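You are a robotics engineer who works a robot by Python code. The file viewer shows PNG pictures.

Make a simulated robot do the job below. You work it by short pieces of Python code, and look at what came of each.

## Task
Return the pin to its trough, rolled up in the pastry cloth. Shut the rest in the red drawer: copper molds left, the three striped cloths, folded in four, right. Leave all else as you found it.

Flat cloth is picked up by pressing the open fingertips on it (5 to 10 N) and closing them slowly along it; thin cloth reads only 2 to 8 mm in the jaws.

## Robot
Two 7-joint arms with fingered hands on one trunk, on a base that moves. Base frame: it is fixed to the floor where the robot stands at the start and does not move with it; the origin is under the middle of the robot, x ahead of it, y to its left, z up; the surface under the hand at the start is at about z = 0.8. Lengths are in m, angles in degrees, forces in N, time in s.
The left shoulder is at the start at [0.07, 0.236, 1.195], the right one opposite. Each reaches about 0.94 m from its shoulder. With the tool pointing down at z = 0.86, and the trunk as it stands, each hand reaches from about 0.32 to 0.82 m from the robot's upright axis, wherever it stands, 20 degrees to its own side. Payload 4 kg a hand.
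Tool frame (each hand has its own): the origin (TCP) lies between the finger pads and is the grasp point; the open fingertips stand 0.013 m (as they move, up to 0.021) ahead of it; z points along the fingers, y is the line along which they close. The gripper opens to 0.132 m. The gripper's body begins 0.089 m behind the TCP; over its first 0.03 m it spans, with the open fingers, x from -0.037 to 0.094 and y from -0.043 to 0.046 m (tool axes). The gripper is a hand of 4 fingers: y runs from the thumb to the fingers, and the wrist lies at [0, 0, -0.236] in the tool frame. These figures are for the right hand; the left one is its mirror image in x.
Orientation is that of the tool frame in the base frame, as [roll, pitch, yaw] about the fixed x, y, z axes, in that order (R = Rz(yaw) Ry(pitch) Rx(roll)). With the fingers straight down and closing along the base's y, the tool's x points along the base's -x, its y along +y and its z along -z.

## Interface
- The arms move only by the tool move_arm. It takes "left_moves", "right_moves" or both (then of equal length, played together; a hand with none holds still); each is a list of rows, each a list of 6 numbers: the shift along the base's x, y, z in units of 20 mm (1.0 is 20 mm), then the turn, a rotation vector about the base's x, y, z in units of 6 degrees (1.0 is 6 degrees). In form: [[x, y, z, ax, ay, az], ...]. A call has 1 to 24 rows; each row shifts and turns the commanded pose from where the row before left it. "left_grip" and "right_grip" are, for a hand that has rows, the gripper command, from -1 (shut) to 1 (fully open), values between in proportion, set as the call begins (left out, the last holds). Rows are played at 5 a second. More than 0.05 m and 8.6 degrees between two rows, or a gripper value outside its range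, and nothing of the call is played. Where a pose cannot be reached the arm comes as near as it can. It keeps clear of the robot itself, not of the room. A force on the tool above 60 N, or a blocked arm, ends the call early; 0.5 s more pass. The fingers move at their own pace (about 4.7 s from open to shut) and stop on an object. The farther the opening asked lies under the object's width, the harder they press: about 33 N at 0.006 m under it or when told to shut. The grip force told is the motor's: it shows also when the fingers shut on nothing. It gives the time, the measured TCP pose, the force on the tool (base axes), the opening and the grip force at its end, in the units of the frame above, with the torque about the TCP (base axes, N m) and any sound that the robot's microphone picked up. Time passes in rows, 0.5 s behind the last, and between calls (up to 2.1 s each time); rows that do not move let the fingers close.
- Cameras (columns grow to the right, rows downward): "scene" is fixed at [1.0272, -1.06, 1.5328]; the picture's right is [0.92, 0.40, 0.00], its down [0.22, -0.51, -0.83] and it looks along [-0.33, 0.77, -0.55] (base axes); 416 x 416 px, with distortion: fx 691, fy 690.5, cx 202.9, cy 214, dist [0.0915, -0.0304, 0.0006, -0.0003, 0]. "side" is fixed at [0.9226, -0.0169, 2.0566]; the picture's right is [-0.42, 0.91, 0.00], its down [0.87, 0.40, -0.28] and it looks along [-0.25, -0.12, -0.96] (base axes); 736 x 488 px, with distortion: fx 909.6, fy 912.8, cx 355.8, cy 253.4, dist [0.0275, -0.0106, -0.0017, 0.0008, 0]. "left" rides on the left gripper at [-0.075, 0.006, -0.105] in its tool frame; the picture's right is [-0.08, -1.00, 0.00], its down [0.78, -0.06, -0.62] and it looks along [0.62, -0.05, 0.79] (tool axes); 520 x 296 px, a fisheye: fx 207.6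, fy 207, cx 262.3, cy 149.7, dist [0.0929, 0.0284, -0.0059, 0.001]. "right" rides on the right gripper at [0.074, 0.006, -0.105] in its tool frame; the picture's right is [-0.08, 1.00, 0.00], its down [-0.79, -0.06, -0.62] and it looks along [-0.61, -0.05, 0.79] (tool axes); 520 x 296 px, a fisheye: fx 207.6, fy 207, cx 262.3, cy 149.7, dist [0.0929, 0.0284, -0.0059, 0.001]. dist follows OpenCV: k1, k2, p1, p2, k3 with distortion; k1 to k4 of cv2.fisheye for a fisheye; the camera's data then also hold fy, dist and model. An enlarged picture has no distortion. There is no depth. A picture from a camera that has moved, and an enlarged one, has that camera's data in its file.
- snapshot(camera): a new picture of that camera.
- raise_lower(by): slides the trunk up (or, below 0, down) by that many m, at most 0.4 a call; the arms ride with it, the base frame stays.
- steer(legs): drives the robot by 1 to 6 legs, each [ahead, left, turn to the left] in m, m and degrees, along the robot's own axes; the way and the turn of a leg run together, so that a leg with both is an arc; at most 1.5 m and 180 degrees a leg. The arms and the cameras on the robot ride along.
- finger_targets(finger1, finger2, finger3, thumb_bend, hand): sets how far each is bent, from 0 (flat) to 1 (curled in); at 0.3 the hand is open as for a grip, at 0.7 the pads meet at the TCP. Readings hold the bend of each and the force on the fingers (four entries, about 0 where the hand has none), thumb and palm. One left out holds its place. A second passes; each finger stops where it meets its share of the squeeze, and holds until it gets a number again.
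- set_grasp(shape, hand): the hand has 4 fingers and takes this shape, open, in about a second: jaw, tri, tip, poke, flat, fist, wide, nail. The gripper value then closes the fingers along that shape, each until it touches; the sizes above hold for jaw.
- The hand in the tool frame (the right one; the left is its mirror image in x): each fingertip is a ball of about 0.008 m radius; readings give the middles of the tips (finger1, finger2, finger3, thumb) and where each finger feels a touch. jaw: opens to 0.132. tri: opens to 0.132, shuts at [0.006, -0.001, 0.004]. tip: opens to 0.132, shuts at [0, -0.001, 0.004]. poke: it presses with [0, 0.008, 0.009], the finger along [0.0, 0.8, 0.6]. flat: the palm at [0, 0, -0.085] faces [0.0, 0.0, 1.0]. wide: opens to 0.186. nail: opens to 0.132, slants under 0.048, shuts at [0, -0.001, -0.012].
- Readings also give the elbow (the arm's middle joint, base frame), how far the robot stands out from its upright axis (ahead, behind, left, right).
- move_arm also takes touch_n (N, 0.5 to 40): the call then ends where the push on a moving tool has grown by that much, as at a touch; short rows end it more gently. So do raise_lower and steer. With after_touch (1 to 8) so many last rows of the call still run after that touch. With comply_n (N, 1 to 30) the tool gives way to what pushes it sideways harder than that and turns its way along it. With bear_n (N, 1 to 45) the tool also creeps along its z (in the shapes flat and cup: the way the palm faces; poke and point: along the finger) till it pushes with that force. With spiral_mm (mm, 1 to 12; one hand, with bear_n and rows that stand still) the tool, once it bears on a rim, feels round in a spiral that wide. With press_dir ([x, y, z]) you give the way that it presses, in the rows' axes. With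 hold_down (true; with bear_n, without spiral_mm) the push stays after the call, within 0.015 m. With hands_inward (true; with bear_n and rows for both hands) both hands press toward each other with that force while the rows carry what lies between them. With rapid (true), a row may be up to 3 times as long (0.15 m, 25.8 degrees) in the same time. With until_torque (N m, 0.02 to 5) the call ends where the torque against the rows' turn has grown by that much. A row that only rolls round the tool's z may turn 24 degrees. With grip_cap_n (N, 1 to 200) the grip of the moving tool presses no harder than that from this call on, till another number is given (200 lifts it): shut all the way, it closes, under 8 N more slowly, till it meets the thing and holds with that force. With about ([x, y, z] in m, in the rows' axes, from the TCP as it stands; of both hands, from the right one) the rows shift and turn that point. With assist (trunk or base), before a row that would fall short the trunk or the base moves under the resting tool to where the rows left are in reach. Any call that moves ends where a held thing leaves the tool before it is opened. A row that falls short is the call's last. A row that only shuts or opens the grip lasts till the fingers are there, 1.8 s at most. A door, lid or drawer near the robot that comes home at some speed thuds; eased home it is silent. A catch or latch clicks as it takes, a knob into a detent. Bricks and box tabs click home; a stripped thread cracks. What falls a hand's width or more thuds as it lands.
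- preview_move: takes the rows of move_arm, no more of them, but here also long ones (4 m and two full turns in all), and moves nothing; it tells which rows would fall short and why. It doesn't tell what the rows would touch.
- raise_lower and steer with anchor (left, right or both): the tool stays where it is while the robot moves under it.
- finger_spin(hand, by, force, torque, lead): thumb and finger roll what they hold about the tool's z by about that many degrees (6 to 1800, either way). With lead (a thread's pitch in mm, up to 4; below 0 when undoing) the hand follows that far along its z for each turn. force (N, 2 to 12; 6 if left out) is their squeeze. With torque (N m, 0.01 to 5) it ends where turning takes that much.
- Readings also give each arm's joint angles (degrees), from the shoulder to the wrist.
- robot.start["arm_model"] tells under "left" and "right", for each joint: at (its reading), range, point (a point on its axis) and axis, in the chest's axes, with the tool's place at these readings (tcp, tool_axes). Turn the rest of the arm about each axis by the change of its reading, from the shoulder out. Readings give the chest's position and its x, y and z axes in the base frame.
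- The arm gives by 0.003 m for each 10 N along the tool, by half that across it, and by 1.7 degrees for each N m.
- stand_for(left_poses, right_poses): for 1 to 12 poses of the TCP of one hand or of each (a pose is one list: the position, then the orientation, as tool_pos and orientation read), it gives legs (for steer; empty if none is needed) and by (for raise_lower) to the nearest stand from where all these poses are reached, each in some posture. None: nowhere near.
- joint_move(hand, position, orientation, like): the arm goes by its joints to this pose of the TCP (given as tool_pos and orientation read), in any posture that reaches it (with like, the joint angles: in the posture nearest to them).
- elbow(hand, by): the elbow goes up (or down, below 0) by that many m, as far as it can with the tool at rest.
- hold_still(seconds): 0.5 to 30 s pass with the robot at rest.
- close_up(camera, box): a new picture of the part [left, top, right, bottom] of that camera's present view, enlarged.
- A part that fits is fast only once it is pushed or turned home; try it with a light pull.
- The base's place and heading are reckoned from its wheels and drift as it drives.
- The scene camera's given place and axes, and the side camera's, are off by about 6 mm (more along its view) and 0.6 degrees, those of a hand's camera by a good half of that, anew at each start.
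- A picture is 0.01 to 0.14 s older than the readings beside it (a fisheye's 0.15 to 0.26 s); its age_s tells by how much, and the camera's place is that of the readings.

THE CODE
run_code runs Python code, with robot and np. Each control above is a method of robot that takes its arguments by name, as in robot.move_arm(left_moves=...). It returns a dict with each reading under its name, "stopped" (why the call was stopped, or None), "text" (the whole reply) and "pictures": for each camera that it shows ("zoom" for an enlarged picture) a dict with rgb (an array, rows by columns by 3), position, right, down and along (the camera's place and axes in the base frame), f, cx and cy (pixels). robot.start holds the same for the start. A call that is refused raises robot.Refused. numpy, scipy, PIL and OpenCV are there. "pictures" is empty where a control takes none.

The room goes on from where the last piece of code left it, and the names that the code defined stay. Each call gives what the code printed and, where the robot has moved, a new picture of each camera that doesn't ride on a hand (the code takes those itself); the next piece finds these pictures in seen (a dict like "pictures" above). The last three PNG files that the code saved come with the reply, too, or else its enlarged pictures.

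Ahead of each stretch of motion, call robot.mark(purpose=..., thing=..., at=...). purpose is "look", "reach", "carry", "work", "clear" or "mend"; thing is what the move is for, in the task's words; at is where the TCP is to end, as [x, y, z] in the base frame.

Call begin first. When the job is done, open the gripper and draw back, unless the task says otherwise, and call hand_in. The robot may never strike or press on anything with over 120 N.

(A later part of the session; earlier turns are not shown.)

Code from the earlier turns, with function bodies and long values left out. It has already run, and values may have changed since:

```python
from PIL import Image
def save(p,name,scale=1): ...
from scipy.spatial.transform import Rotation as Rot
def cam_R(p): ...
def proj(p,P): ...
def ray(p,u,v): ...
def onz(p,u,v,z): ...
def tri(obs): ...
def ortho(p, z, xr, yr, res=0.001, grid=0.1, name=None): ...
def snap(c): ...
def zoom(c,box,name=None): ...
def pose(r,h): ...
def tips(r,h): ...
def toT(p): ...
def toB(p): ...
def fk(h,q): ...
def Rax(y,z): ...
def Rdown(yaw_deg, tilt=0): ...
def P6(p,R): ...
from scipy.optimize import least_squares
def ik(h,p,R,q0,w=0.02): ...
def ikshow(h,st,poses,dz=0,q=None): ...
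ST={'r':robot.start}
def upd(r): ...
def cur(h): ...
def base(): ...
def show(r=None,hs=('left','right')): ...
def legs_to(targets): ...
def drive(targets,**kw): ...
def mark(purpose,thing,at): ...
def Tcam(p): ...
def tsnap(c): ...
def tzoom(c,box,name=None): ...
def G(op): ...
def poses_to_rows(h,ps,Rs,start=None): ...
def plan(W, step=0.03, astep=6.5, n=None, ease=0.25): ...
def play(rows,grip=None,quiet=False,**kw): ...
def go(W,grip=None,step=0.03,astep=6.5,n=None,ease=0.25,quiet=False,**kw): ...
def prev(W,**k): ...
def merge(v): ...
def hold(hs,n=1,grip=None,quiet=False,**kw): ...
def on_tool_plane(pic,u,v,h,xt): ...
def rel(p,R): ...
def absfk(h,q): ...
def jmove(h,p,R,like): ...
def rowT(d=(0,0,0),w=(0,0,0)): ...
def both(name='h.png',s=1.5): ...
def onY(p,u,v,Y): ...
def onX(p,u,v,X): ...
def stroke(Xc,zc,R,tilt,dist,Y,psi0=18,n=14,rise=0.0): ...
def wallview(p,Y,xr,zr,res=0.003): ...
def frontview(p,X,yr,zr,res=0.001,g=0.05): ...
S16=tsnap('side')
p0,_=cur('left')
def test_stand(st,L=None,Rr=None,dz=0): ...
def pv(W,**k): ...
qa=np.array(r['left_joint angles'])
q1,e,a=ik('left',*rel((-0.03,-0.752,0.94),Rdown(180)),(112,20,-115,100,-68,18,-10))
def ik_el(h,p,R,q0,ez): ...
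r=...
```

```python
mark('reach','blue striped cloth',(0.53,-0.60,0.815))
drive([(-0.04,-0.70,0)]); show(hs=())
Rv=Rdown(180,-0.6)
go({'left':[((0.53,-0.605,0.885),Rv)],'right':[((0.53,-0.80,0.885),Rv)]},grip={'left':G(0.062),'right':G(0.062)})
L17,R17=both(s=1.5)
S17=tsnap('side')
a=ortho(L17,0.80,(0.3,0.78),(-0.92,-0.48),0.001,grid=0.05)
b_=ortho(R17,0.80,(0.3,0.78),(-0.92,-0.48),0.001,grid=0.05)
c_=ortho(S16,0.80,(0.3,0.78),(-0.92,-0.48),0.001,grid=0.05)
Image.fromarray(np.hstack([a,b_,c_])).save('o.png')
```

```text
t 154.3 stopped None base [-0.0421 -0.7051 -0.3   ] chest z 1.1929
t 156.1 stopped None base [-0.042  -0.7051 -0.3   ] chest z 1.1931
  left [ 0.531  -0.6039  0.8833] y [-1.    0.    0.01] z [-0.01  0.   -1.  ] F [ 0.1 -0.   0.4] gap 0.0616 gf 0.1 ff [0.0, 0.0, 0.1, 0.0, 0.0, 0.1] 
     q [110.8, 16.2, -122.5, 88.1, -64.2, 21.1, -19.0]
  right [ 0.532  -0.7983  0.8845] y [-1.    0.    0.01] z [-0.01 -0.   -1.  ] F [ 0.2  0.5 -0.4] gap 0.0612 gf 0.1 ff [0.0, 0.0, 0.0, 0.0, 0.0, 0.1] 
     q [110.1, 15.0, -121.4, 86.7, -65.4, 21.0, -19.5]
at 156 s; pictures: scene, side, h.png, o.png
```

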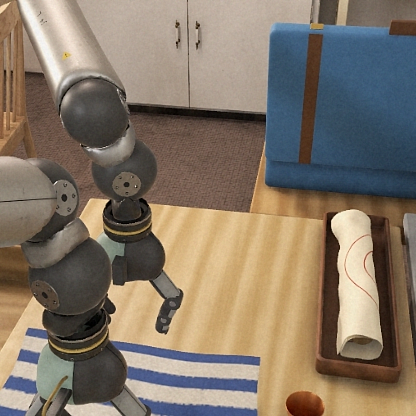

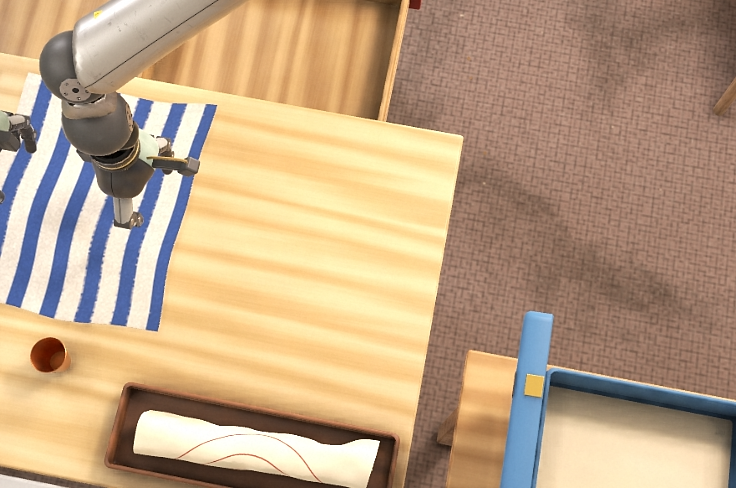

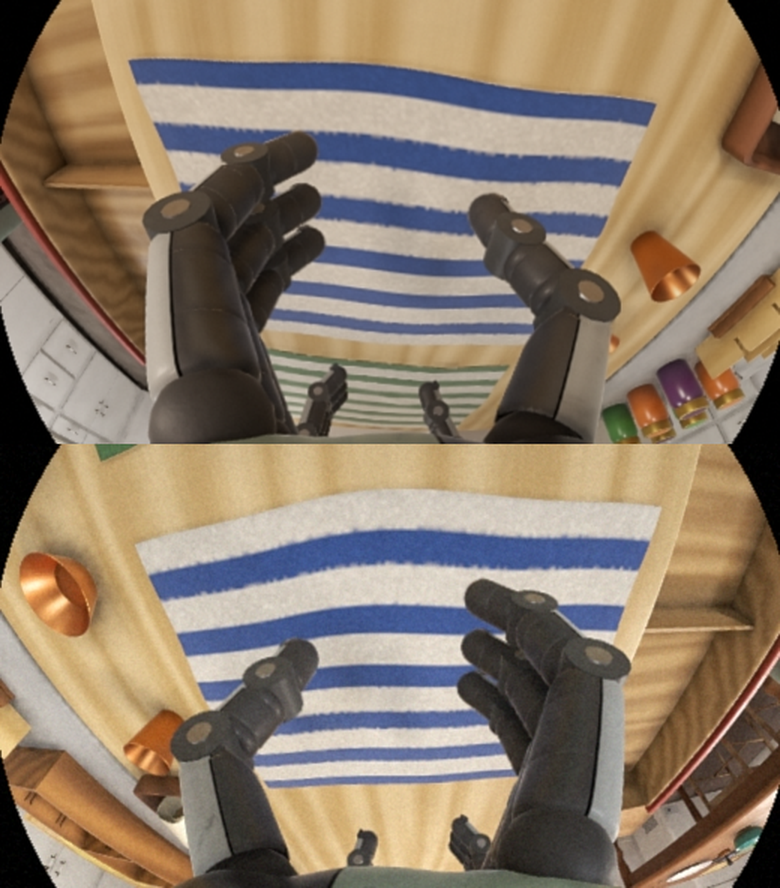

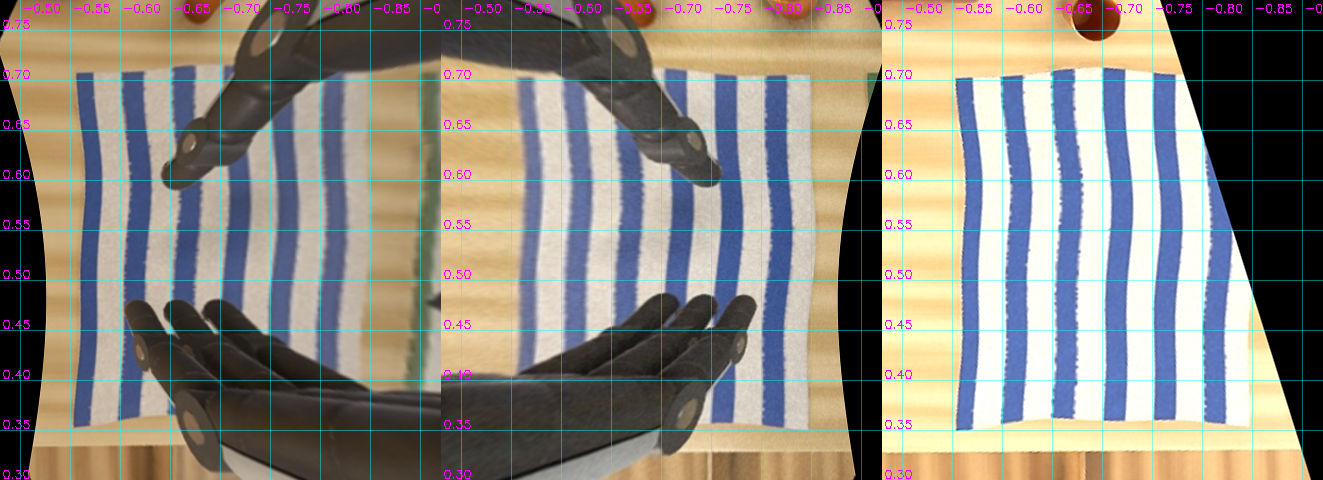

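```python
def balance(h):
    # share of the press, as the offset of its centre along tool y in units of half the tip span (+1: fingers only)
    r=ST['r']; F=toT(r[h+'_contact_force']); M=toT(r[h+'_moment']); R=cur(h)[1]
    f=R.inv().apply(F); m=R.inv().apply(M); half=(r[h+'_finger_gap']+0.018)/2
    y=(m[0]+0.013*f[1])/f[2] if abs(f[2])>1 else 0
    return y/half, -f[2], -m[1]/f[2] if abs(f[2])>1 else 0
def press(hs,n=8,rows=5):
    r=play({h:[rowT()]*rows for h in hs},bear_n=n,quiet=True)
    for h in hs: print(h,cur(h)[0],'balance,F,xoff',np.round(balance(h),3))
    return r
go({'left':[((0.531,-0.608,0.817),Rv)],'right':[((0.528,-0.808,0.819),Rv)]},step=0.025,quiet=True)
r=press(['left','right'])
```

```text
left [ 0.5317 -0.6084  0.8115] balance,F,xoff [-0.289  8.699 -0.008]
right [ 0.5275 -0.8088  0.8139] balance,F,xoff [0.76  7.898 0.014]
at 159 s; pictures: scene, side
```

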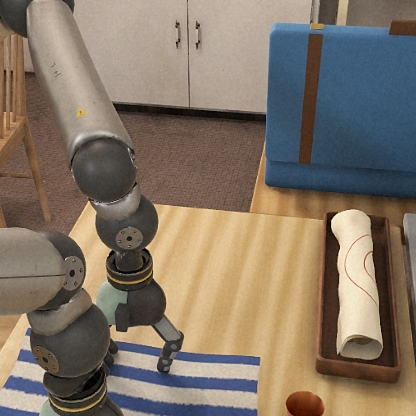

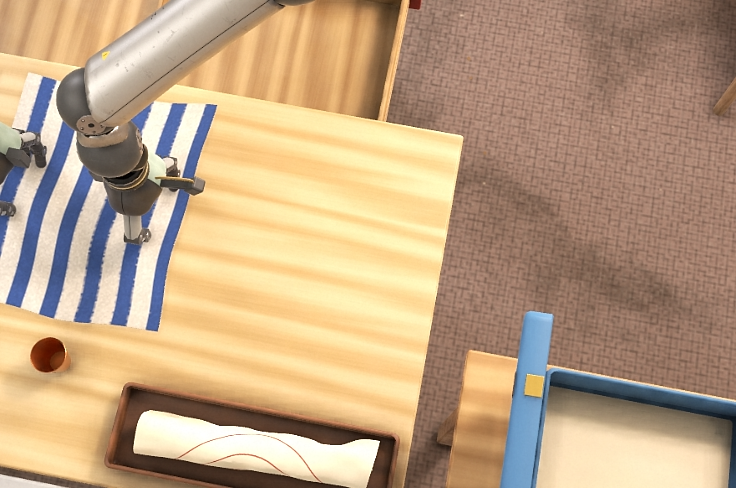

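```python
def level_row(h,gain=0.65):
    b,F,_=balance(h); R=cur(h)[1]
    ang=-np.clip(b,-1,1)*gain   # about tool x: lifts the side that bears more
    return rowT((0,0,0),R.apply([ang,0,0]))
def pinch(hs,n=7,rows=15):
    rw={h:[level_row(h)]+[rowT()]*(rows-1) for h in hs}
    r=play(rw,grip={h:-1 for h in hs},bear_n=n,quiet=True)
    show(r,hs)
    for h in hs: print(h,r[h+'_bend'],r[h+'_fingertips'])
    return r
print(level_row('right'),rowT((0,0,0),(0,0.5,0)))
mark('work','blue striped cloth',(0.531,-0.608,0.812))
r=pinch(['left','right'])
L18,R18=both(s=2)
```

```text
[0.0, 0.0, 0.0, -0.0190884554958896, 0.08012494947615835, -0.00014375825230135574] [0.0, 0.0, 0.0, -0.019312325291179776, 0.08106465651744972, 0.0]
t 162.4 stopped None base [-0.042  -0.7051 -0.3   ] chest z 1.1934
  left [ 0.5319 -0.6091  0.813 ] y [-1.    0.    0.01] z [-0.01 -0.   -1.  ] F [-1.  -2.2  7.6] gap 0.0 gf 29.6 ff [0.1, 0.0, 0.0, 0.0, 0.1, 0.0] 
     q [102.9, 14.2, -124.3, 84.0, -60.1, 15.9, -19.5]
  right [ 0.5281 -0.8065  0.8134] y [-1.   -0.    0.02] z [-0.02 -0.   -1.  ] F [0.7 3.2 5.7] gap 0.0 gf 32.9 ff [0.1, 0.1, 0.0, 0.1, 0.1, 0.0] 
     q [102.6, 15.0, -123.7, 84.3, -61.1, 15.8, -21.0]
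left [0.72, 0.71, 0.72, 0.67] [[-0.0222, 0.0031, 0.0049], [-0.0003, 0.0038, 0.0071], [0.0238, 0.0007, 0.0065], [0.0, -0.0156, 0.0038]]
right [0.77, 0.69, 0.74, 0.7] [[0.0227, -0.0069, 0.0], [0.0005, 0.0109, 0.0052], [-0.0231, -0.0021, 0.0047], [0.001, -0.007, 0.0024]]
at 163 s; pictures: scene, side, h.png
```

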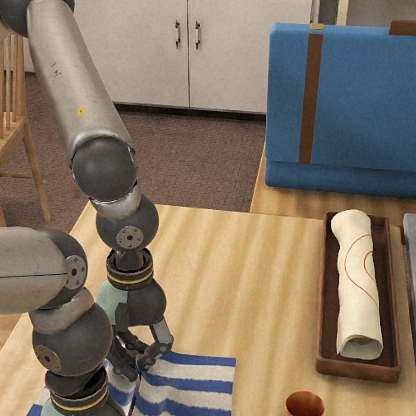

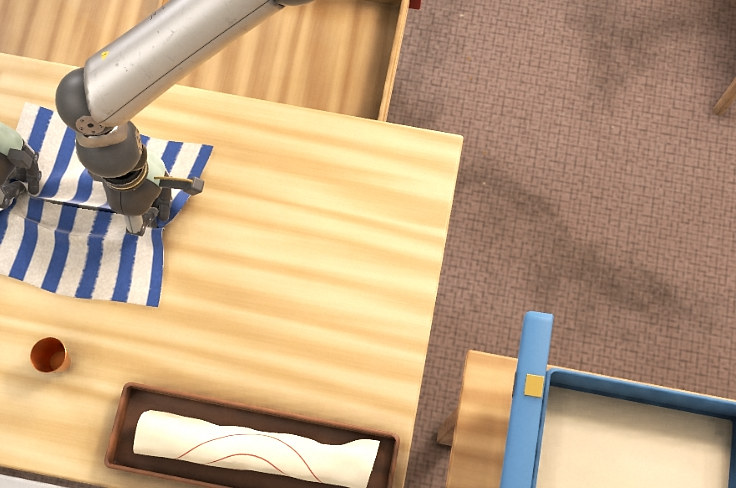

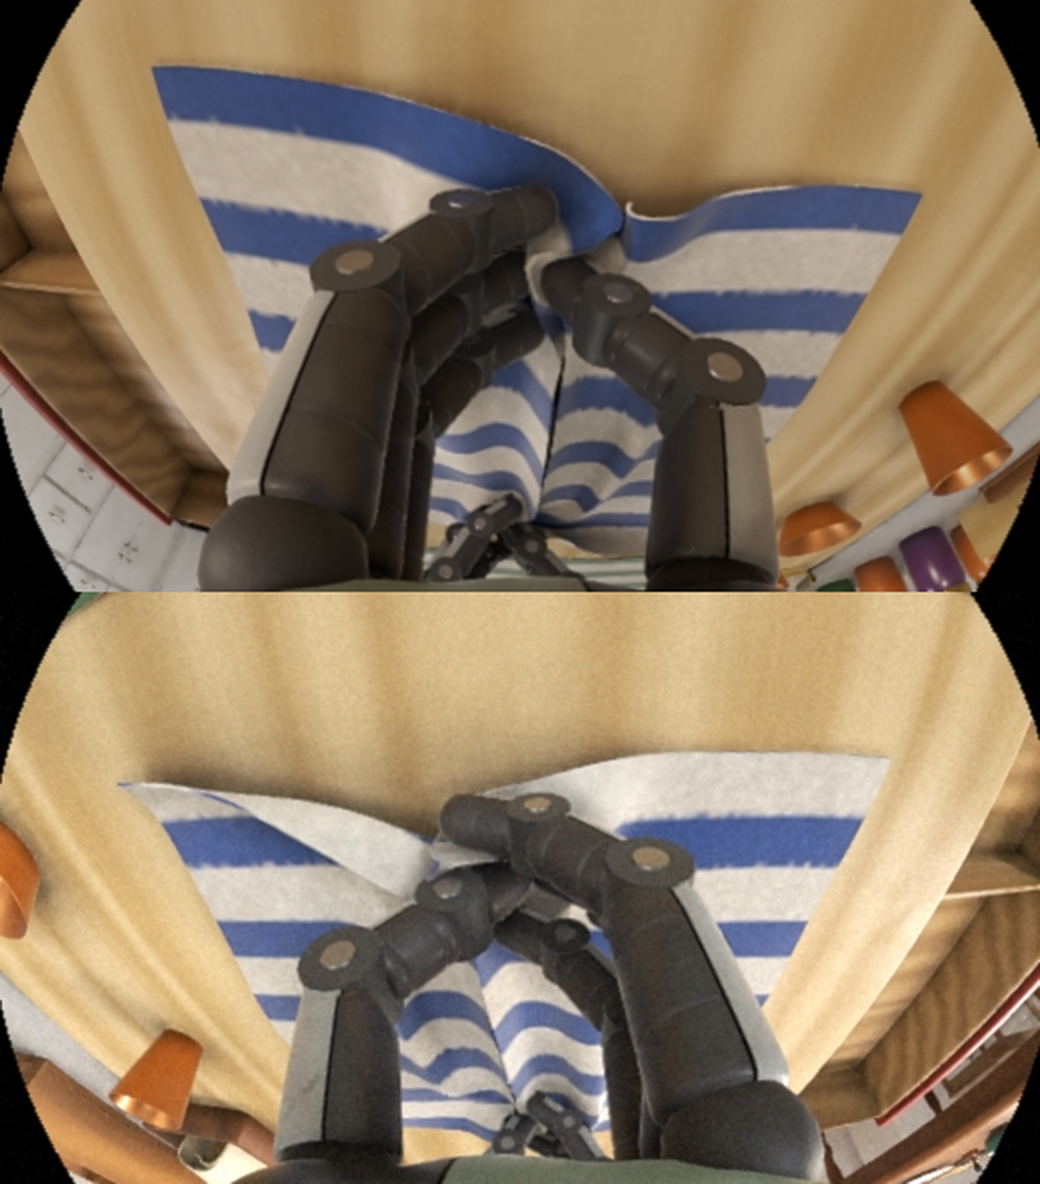

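```python
r=go({'left':[((0.532,-0.606,0.84),None),((0.535,-0.604,0.90),None)],'right':[((0.529,-0.808,0.842),None),((0.533,-0.810,0.902),None)]},step=0.012)
for h in ('left','right'): print(h,r[h+'_bend'],r[h+'_fingertips'])
L18,R18=both(s=2)
za=tzoom('scene',[40,270,250,416],'z1.png')
```

```text
t 165.2 stopped None base [-0.042  -0.7051 -0.3   ] chest z 1.1934
  left [ 0.534  -0.6064  0.8962] y [-1.    0.    0.01] z [-0.01 -0.01 -1.  ] F [ 0.3 -6.5  0.2] gap 0.0 gf 32.6 ff [0.0, 0.1, 0.0, 0.0, 0.0, 0.0] 
     q [110.9, 16.3, -120.6, 86.9, -66.5, 21.8, -20.3]
  right [ 0.5321 -0.8084  0.8992] y [-1.   -0.    0.02] z [-0.02  0.01 -1.  ] F [-0.4  6.7 -0.7] gap 0.0 gf 33.0 ff [0.0, 0.0, 0.0, 0.0, 0.1, 0.1] 
     q [110.8, 16.9, -119.8, 86.8, -67.7, 22.1, -21.8]
left [0.79, 0.7, 0.75, 0.68] [[-0.0227, -0.0106, -0.002], [0.0, 0.0062, 0.0073], [0.0233, -0.0039, 0.0028], [0.0004, -0.0109, 0.0042]]
right [0.8, 0.68, 0.76, 0.71] [[0.0231, -0.0128, -0.003], [-0.0006, 0.012, 0.0048], [-0.0225, -0.0061, 0.0024], [0.0005, -0.0051, 0.0]]
at 165 s; pictures: scene, side, h.png, z1.png
```

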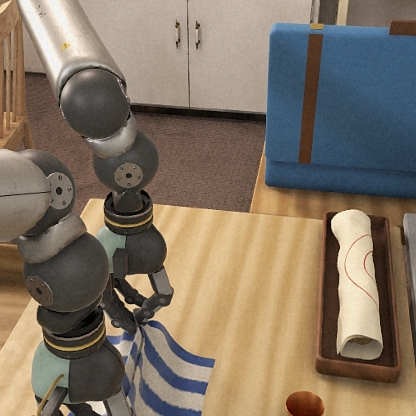

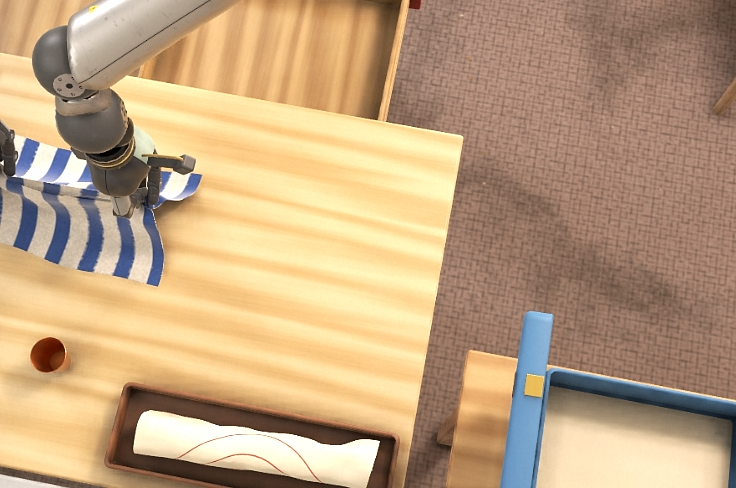

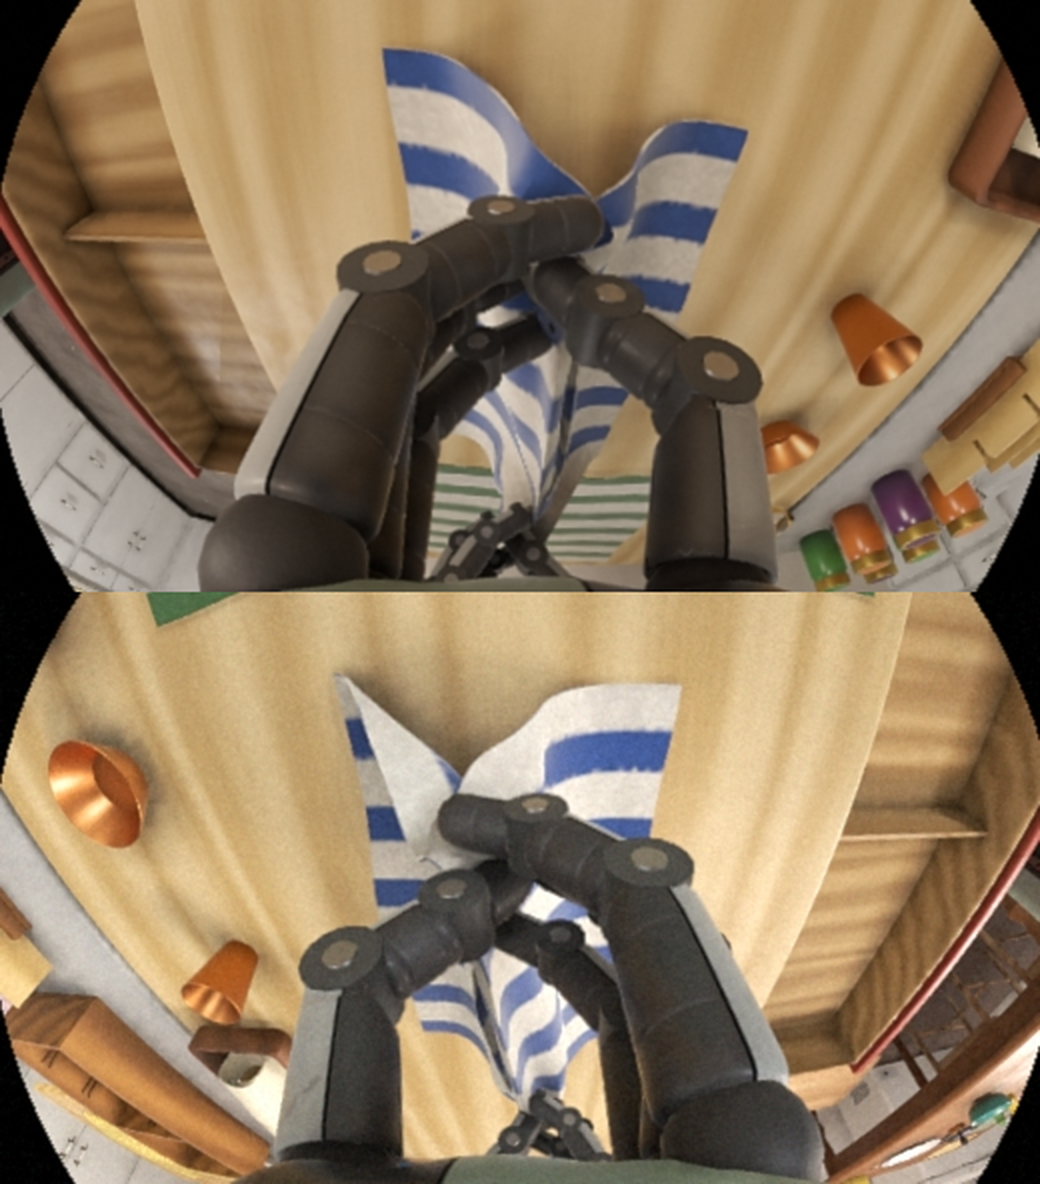

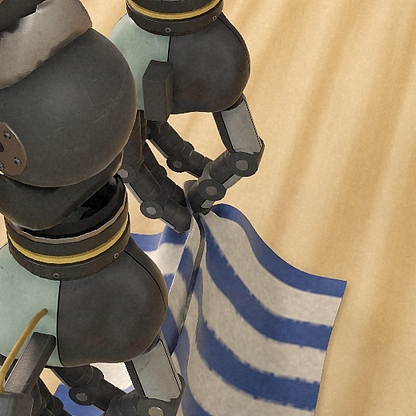

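```python
r=go({'left':[((0.54,-0.608,0.95),None),((0.562,-0.608,0.985),Rdown(180,2))],'right':[((0.538,-0.807,0.952),None),((0.56,-0.807,0.987),Rdown(180,2))]},step=0.015)
L18,R18=both(s=2)
za=tzoom('scene',[40,220,250,416],'z1.png')
```

```text
t 167.3 stopped None base [-0.042  -0.7051 -0.3   ] chest z 1.1933
  left [ 0.5626 -0.6069  0.9846] y [-1.   -0.   -0.03] z [ 0.03 -0.   -1.  ] F [ 0.  -5.5  0. ] gap 0.0 gf 32.7 ff [0.0, 0.1, 0.0, 0.1, 0.0, 0.0] 
     q [119.3, 14.2, -120.2, 81.6, -71.0, 29.2, -24.2]
  right [ 0.56   -0.8082  0.9874] y [-1.    0.   -0.03] z [ 0.03 -0.   -1.  ] F [-0.5  5.8 -0.3] gap 0.0 gf 33.3 ff [0.0, 0.0, 0.1, 0.1, 0.0, 0.0] 
     q [119.1, 14.9, -119.2, 81.9, -72.3, 28.6, -25.4]
at 168 s; pictures: scene, side, h.png, z1.png
```

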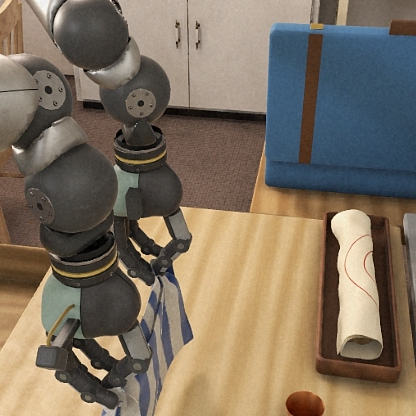

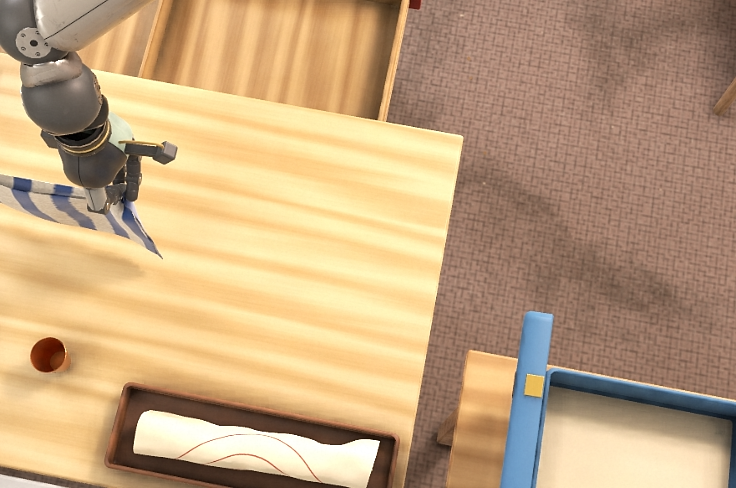

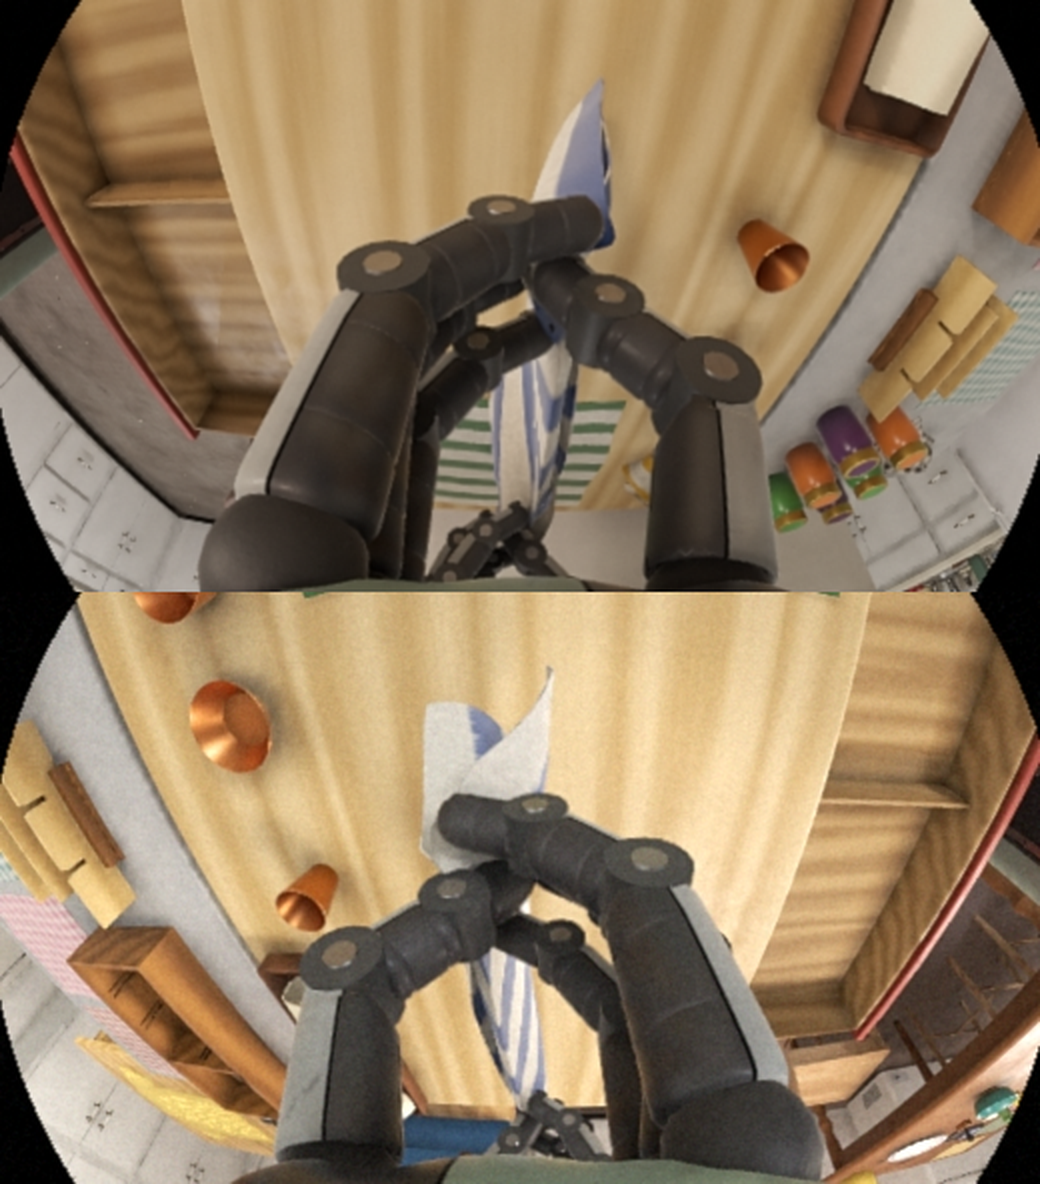

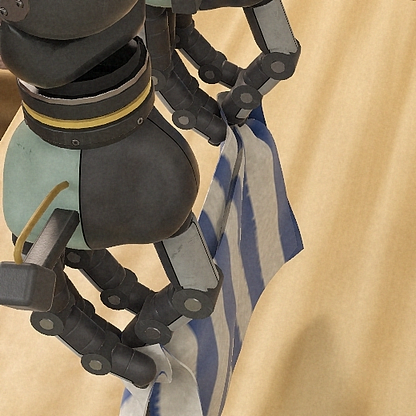

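```python
S18=tsnap('side')
print(tri([(L18,602/2,79/2),(S18,162,258),(za,303,248)]))
zb=tzoom('right',[190,20,330,160],'z2.png')
zc=tzoom('side',[0,140,200,280],'z3.png')
def laydown(p0,dirv,L,zend,tilt_R,pre=0.025):
    pass
W={'left':[((0.535,-0.609,0.955),Rdown(180,6)),((0.44,-0.609,0.872),Rdown(180,20)),((0.38,-0.609,0.83),Rdown(180,30))],
   'right':[((0.533,-0.805,0.957),Rdown(180,6)),((0.438,-0.805,0.874),Rdown(180,20)),((0.378,-0.805,0.832),Rdown(180,30))]}
print(pv(W,step=0.015))
```

```text
(array([ 0.6107, -0.5623,  0.844 ]), [0.0030946992958335705, 0.0026305088093991047, 0.005032876710578408])
(19, 'every row is in reach')
at 168 s; pictures: scene, side, z2.png, z3.png
```

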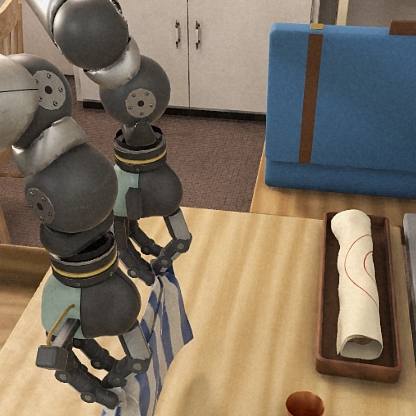

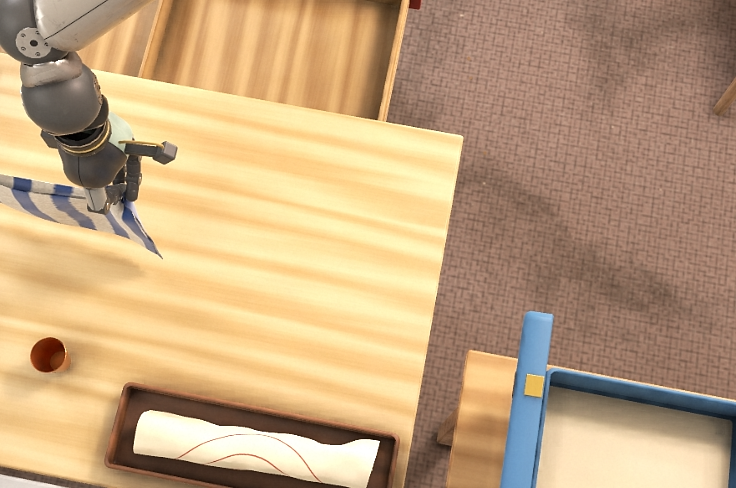

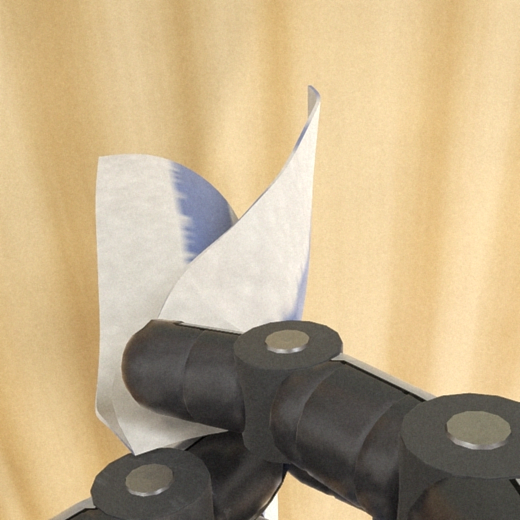

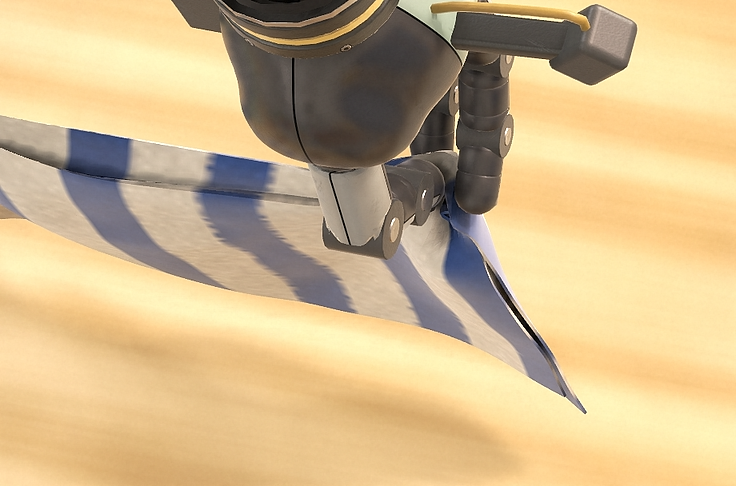

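```python
W={'left':[((0.548,-0.609,0.955),Rdown(180,5)),((0.445,-0.609,0.875),Rdown(180,20)),((0.385,-0.609,0.83),Rdown(180,30))],
   'right':[((0.546,-0.805,0.957),Rdown(180,5)),((0.443,-0.805,0.877),Rdown(180,20)),((0.383,-0.805,0.832),Rdown(180,30))]}
mark('work','blue striped cloth',(0.385,-0.609,0.83))
r=go(W,step=0.014)
L18,R18=both(s=2)
zc=tzoom('side',[0,60,240,260],'z3.png')
```

```text
t 172.4 stopped None base [-0.042  -0.7051 -0.3   ] chest z 1.1931
  left [ 0.385  -0.6082  0.83  ] y [-0.87  0.   -0.5 ] z [ 0.5   0.   -0.87] F [ 0.3 -4.5  0. ] gap 0.0 gf 33.0 ff [0.0, 0.1, 0.0, 0.1, 0.0, 0.0] 
     q [107.2, 10.6, -126.8, 135.4, -70.3, -36.3, 32.9]
  right [ 0.3827 -0.8059  0.8323] y [-0.87  0.   -0.5 ] z [ 0.5   0.   -0.87] F [-0.1  4.7 -0.8] gap 0.0 gf 33.2 ff [0.1, 0.1, 0.1, 0.1, 0.0, 0.0] 
     q [106.5, 13.0, -126.1, 136.5, -70.9, -37.4, 31.1]
at 172 s; pictures: scene, side, h.png, z3.png
```

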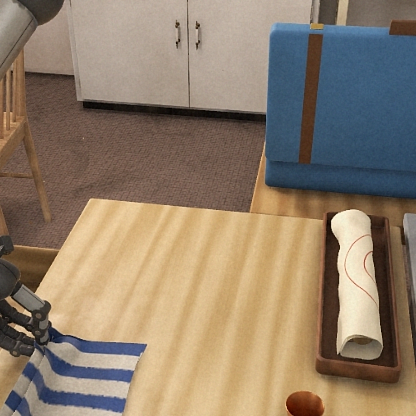

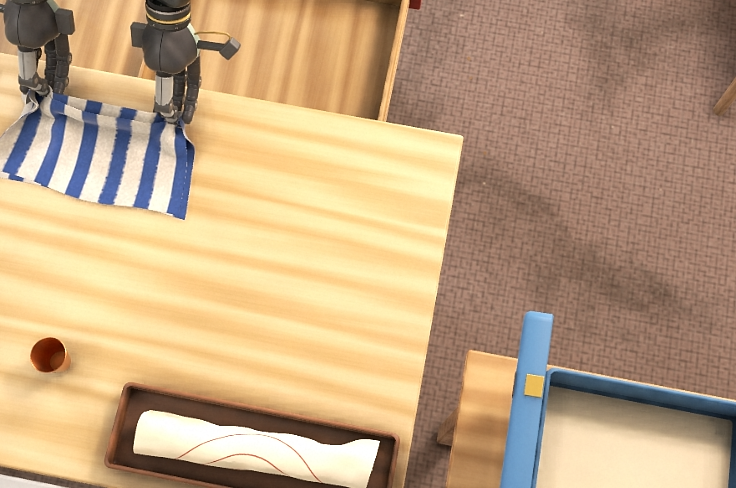

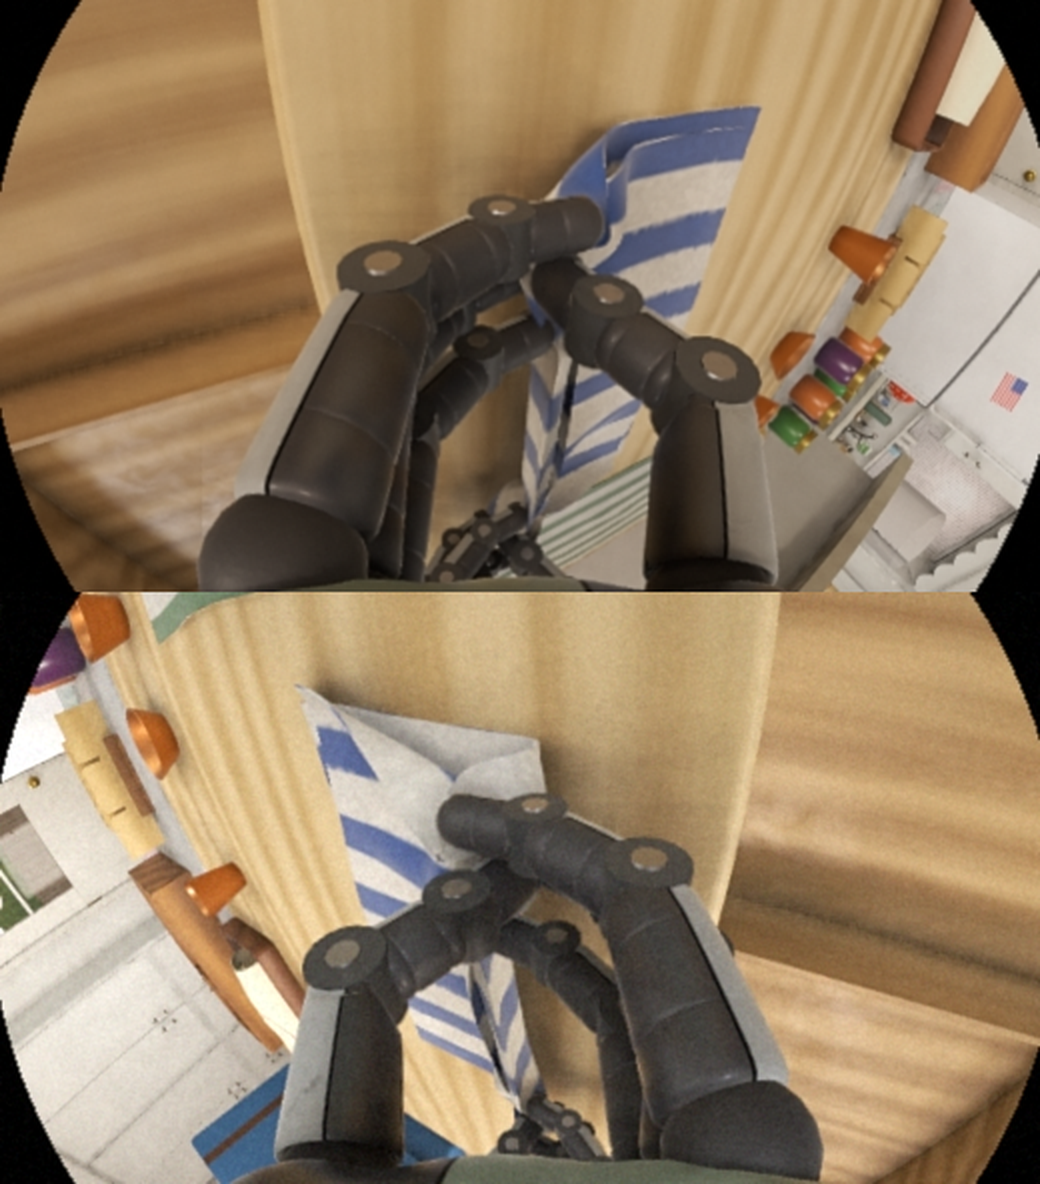

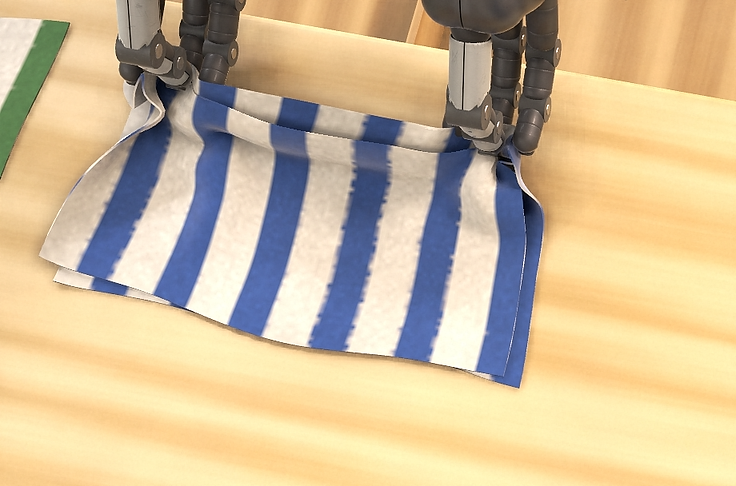

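```python
mark('clear','blue striped cloth',(0.40,-0.58,0.92))
go({'left':[((0.374,-0.609,0.831),None)],'right':[((0.372,-0.805,0.833),None)]},grip={'left':G(0.03),'right':G(0.03)},n=7,ease=0,quiet=True)
go({'left':[((0.355,-0.607,0.855),Rdown(180,26)),((0.42,-0.56,0.92),Rdown(180,5))],'right':[((0.353,-0.806,0.857),Rdown(180,26)),((0.42,-0.80,0.92),Rdown(180,5))]},step=0.02)
L19,R19=both(s=2)
zc=tzoom('side',[0,60,240,260],'z3.png')
```

```text
t 176.4 stopped None base [-0.042  -0.7051 -0.3   ] chest z 1.1939
  left [ 0.4201 -0.5604  0.9202] y [-1.   -0.01 -0.09] z [ 0.09 -0.01 -1.  ] F [-0.1 -0.1  0.4] gap 0.0323 gf 0.1 ff [0.0, 0.1, 0.0, 0.0, 0.1, 0.1] 
     q [119.1, 32.7, -118.2, 122.5, -66.7, 8.9, -2.6]
  right [ 0.4209 -0.8003  0.9197] y [-1.    0.   -0.08] z [ 0.08  0.   -1.  ] F [ 0.6  0.2 -0.2] gap 0.0308 gf 0.0 ff [0.0, 0.0, 0.0, 0.1, 0.1, 0.0] 
     q [116.5, 25.1, -114.6, 118.5, -67.5, 10.0, 1.0]
at 176 s; pictures: scene, side, h.png, z3.png
```

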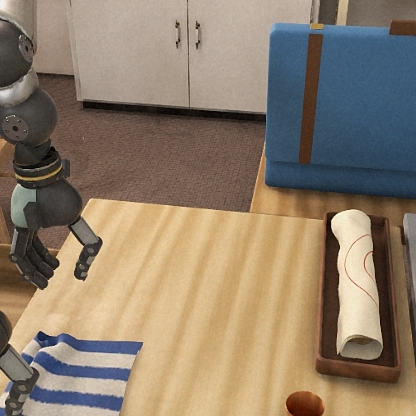

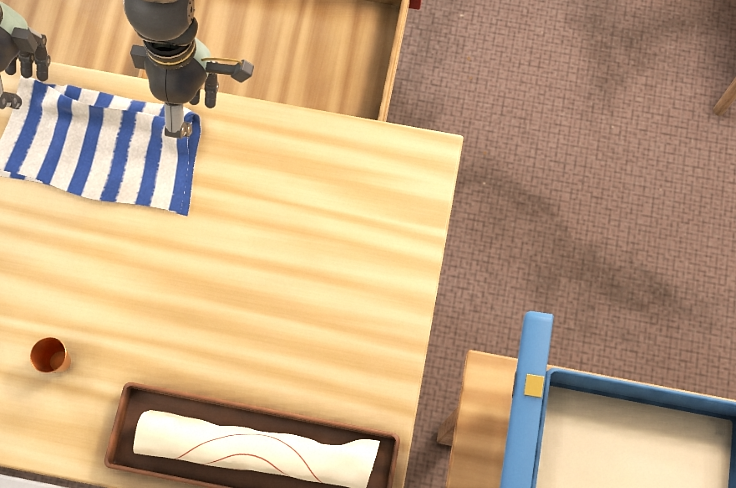

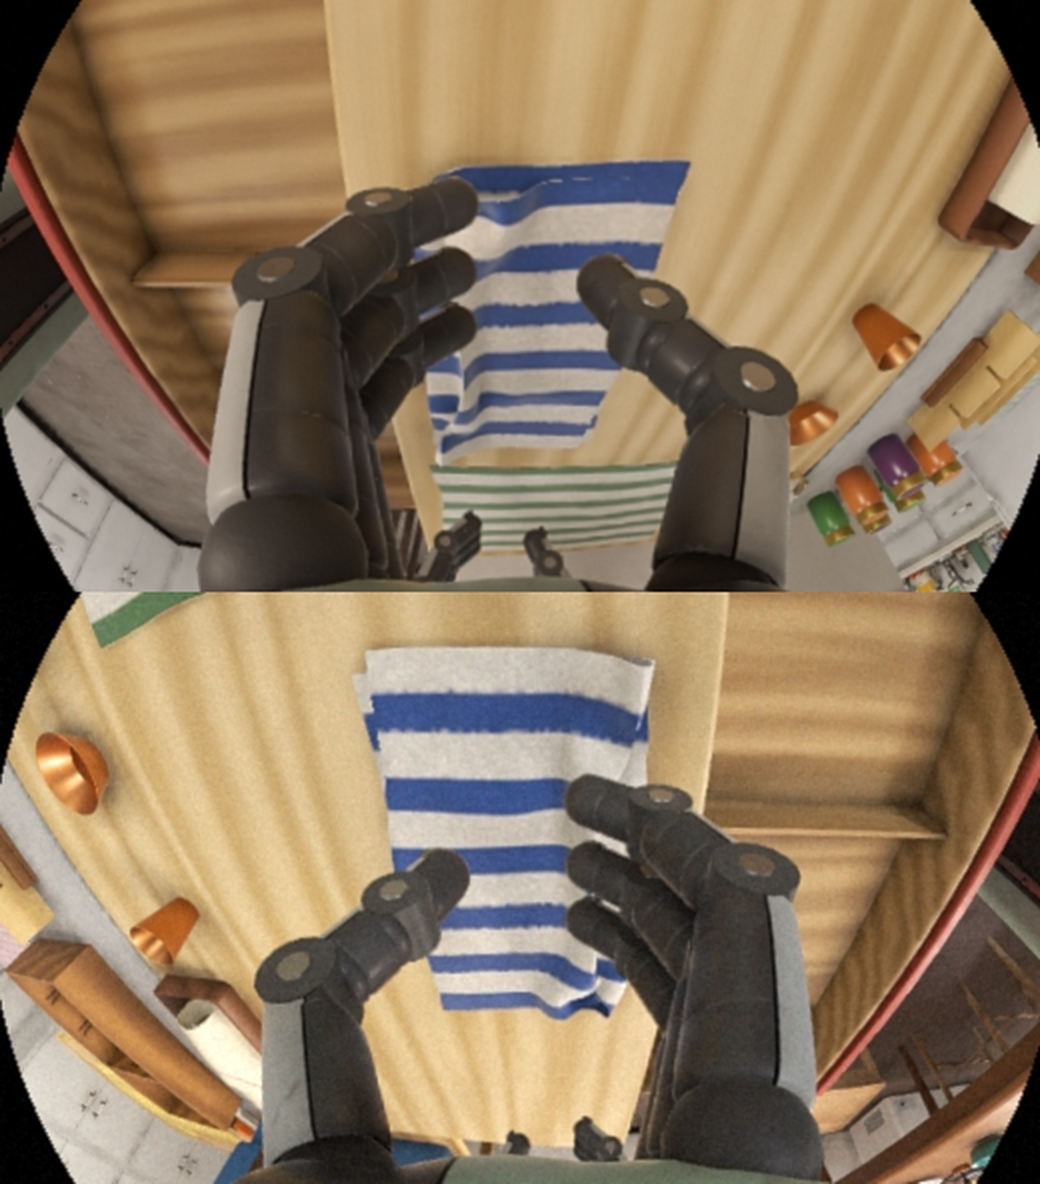

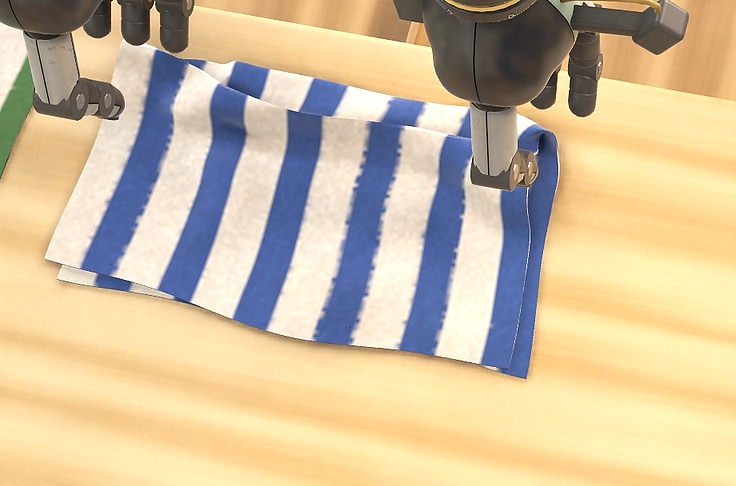

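```python
a=ortho(L19,0.803,(0.3,0.6),(-0.92,-0.5),0.001,grid=0.05)
b_=ortho(R19,0.803,(0.3,0.6),(-0.92,-0.5),0.001,grid=0.05)
c_=ortho(zc,0.803,(0.3,0.6),(-0.92,-0.5),0.001,grid=0.05)
Image.fromarray(np.hstack([a,b_,c_])).save('o.png')
def Rside(yaw,lean):
    # lean>0: the wrist leans to the fingers' side (as the forward tilt does at yaw 180)
    return Rdown(yaw)*Rot.from_euler('x',lean,degrees=True)
print(Rside(180,30).as_matrix()[:,2],Rside(270,30).as_matrix()[:,2])
W={'right':[((0.45,-0.71,0.88),Rside(270,0)),((0.45,-0.71,0.815),None),((0.45,-0.71,0.97),None),((0.19,-0.77,0.95),None),((0.19,-0.77,0.82),Rside(270,5)),((0.19,-0.89,0.71),Rside(270,30))],
   'left':[((0.45,-0.45,0.93),Rdown(180))]+[(None,None)]*5}
print(pv(W))
```

```text
[ 0.5   -0.    -0.866] [ 0.     0.5   -0.866]
(46, 'right hand would fall short: row 16, 17, 18, 19, 20, 21, 22, 23 (row 16: joint 4 at its end (1 is at the shoulder); short by 0.03 m and 0.0 degrees; another posture of the arm reaches the last pose; with assist the robot looks for a place from which the rows are in reach)')
at 176 s; pictures: scene, side, o.png
```

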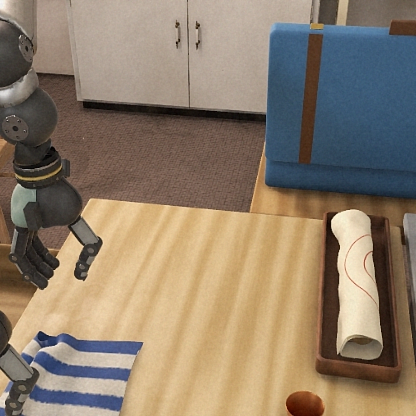

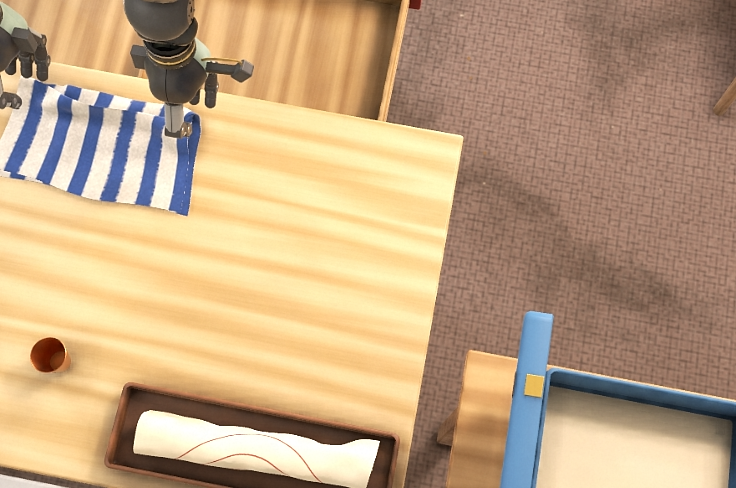

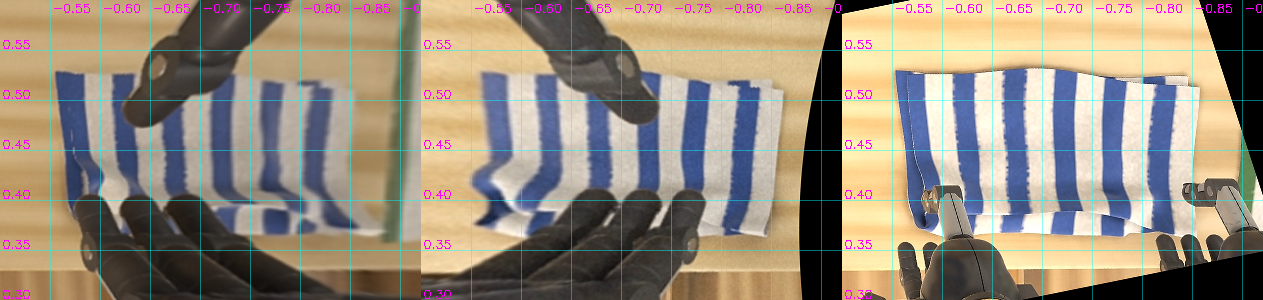

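```python
mark('reach','blue striped cloth',(0.452,-0.711,0.815))
R2=Rside(271.5,-0.8)
go({'right':[((0.448,-0.725,0.875),Rside(262,-0.8)),((0.452,-0.7105,0.821),R2)],'left':[((0.44,-0.50,0.925),Rdown(180)),((0.44,-0.49,0.925),None)]},grip={'right':G(0.06)},quiet=True)
r=press(['right'],rows=6)
show(hs=('right',))
L20,R20=both(s=1.5)
```

```text
right [ 0.4518 -0.71    0.8143] balance,F,xoff [ 0.526  8.401 -0.01 ]
t 182.3 stopped None base [-0.042  -0.7051 -0.3   ] chest z 1.1932
  right [ 0.4518 -0.71    0.8143] y [ 0.03 -1.    0.01] z [ 0.   -0.01 -1.  ] F [-1.1 -0.   8.4] gap 0.0597 gf 0.0 ff [0.0, 0.1, 0.0, 0.0, 0.1, 0.0] 
     q [108.7, 2.6, -127.5, 96.1, -52.6, 14.7, -89.8]
at 182 s; pictures: scene, side, h.png
```

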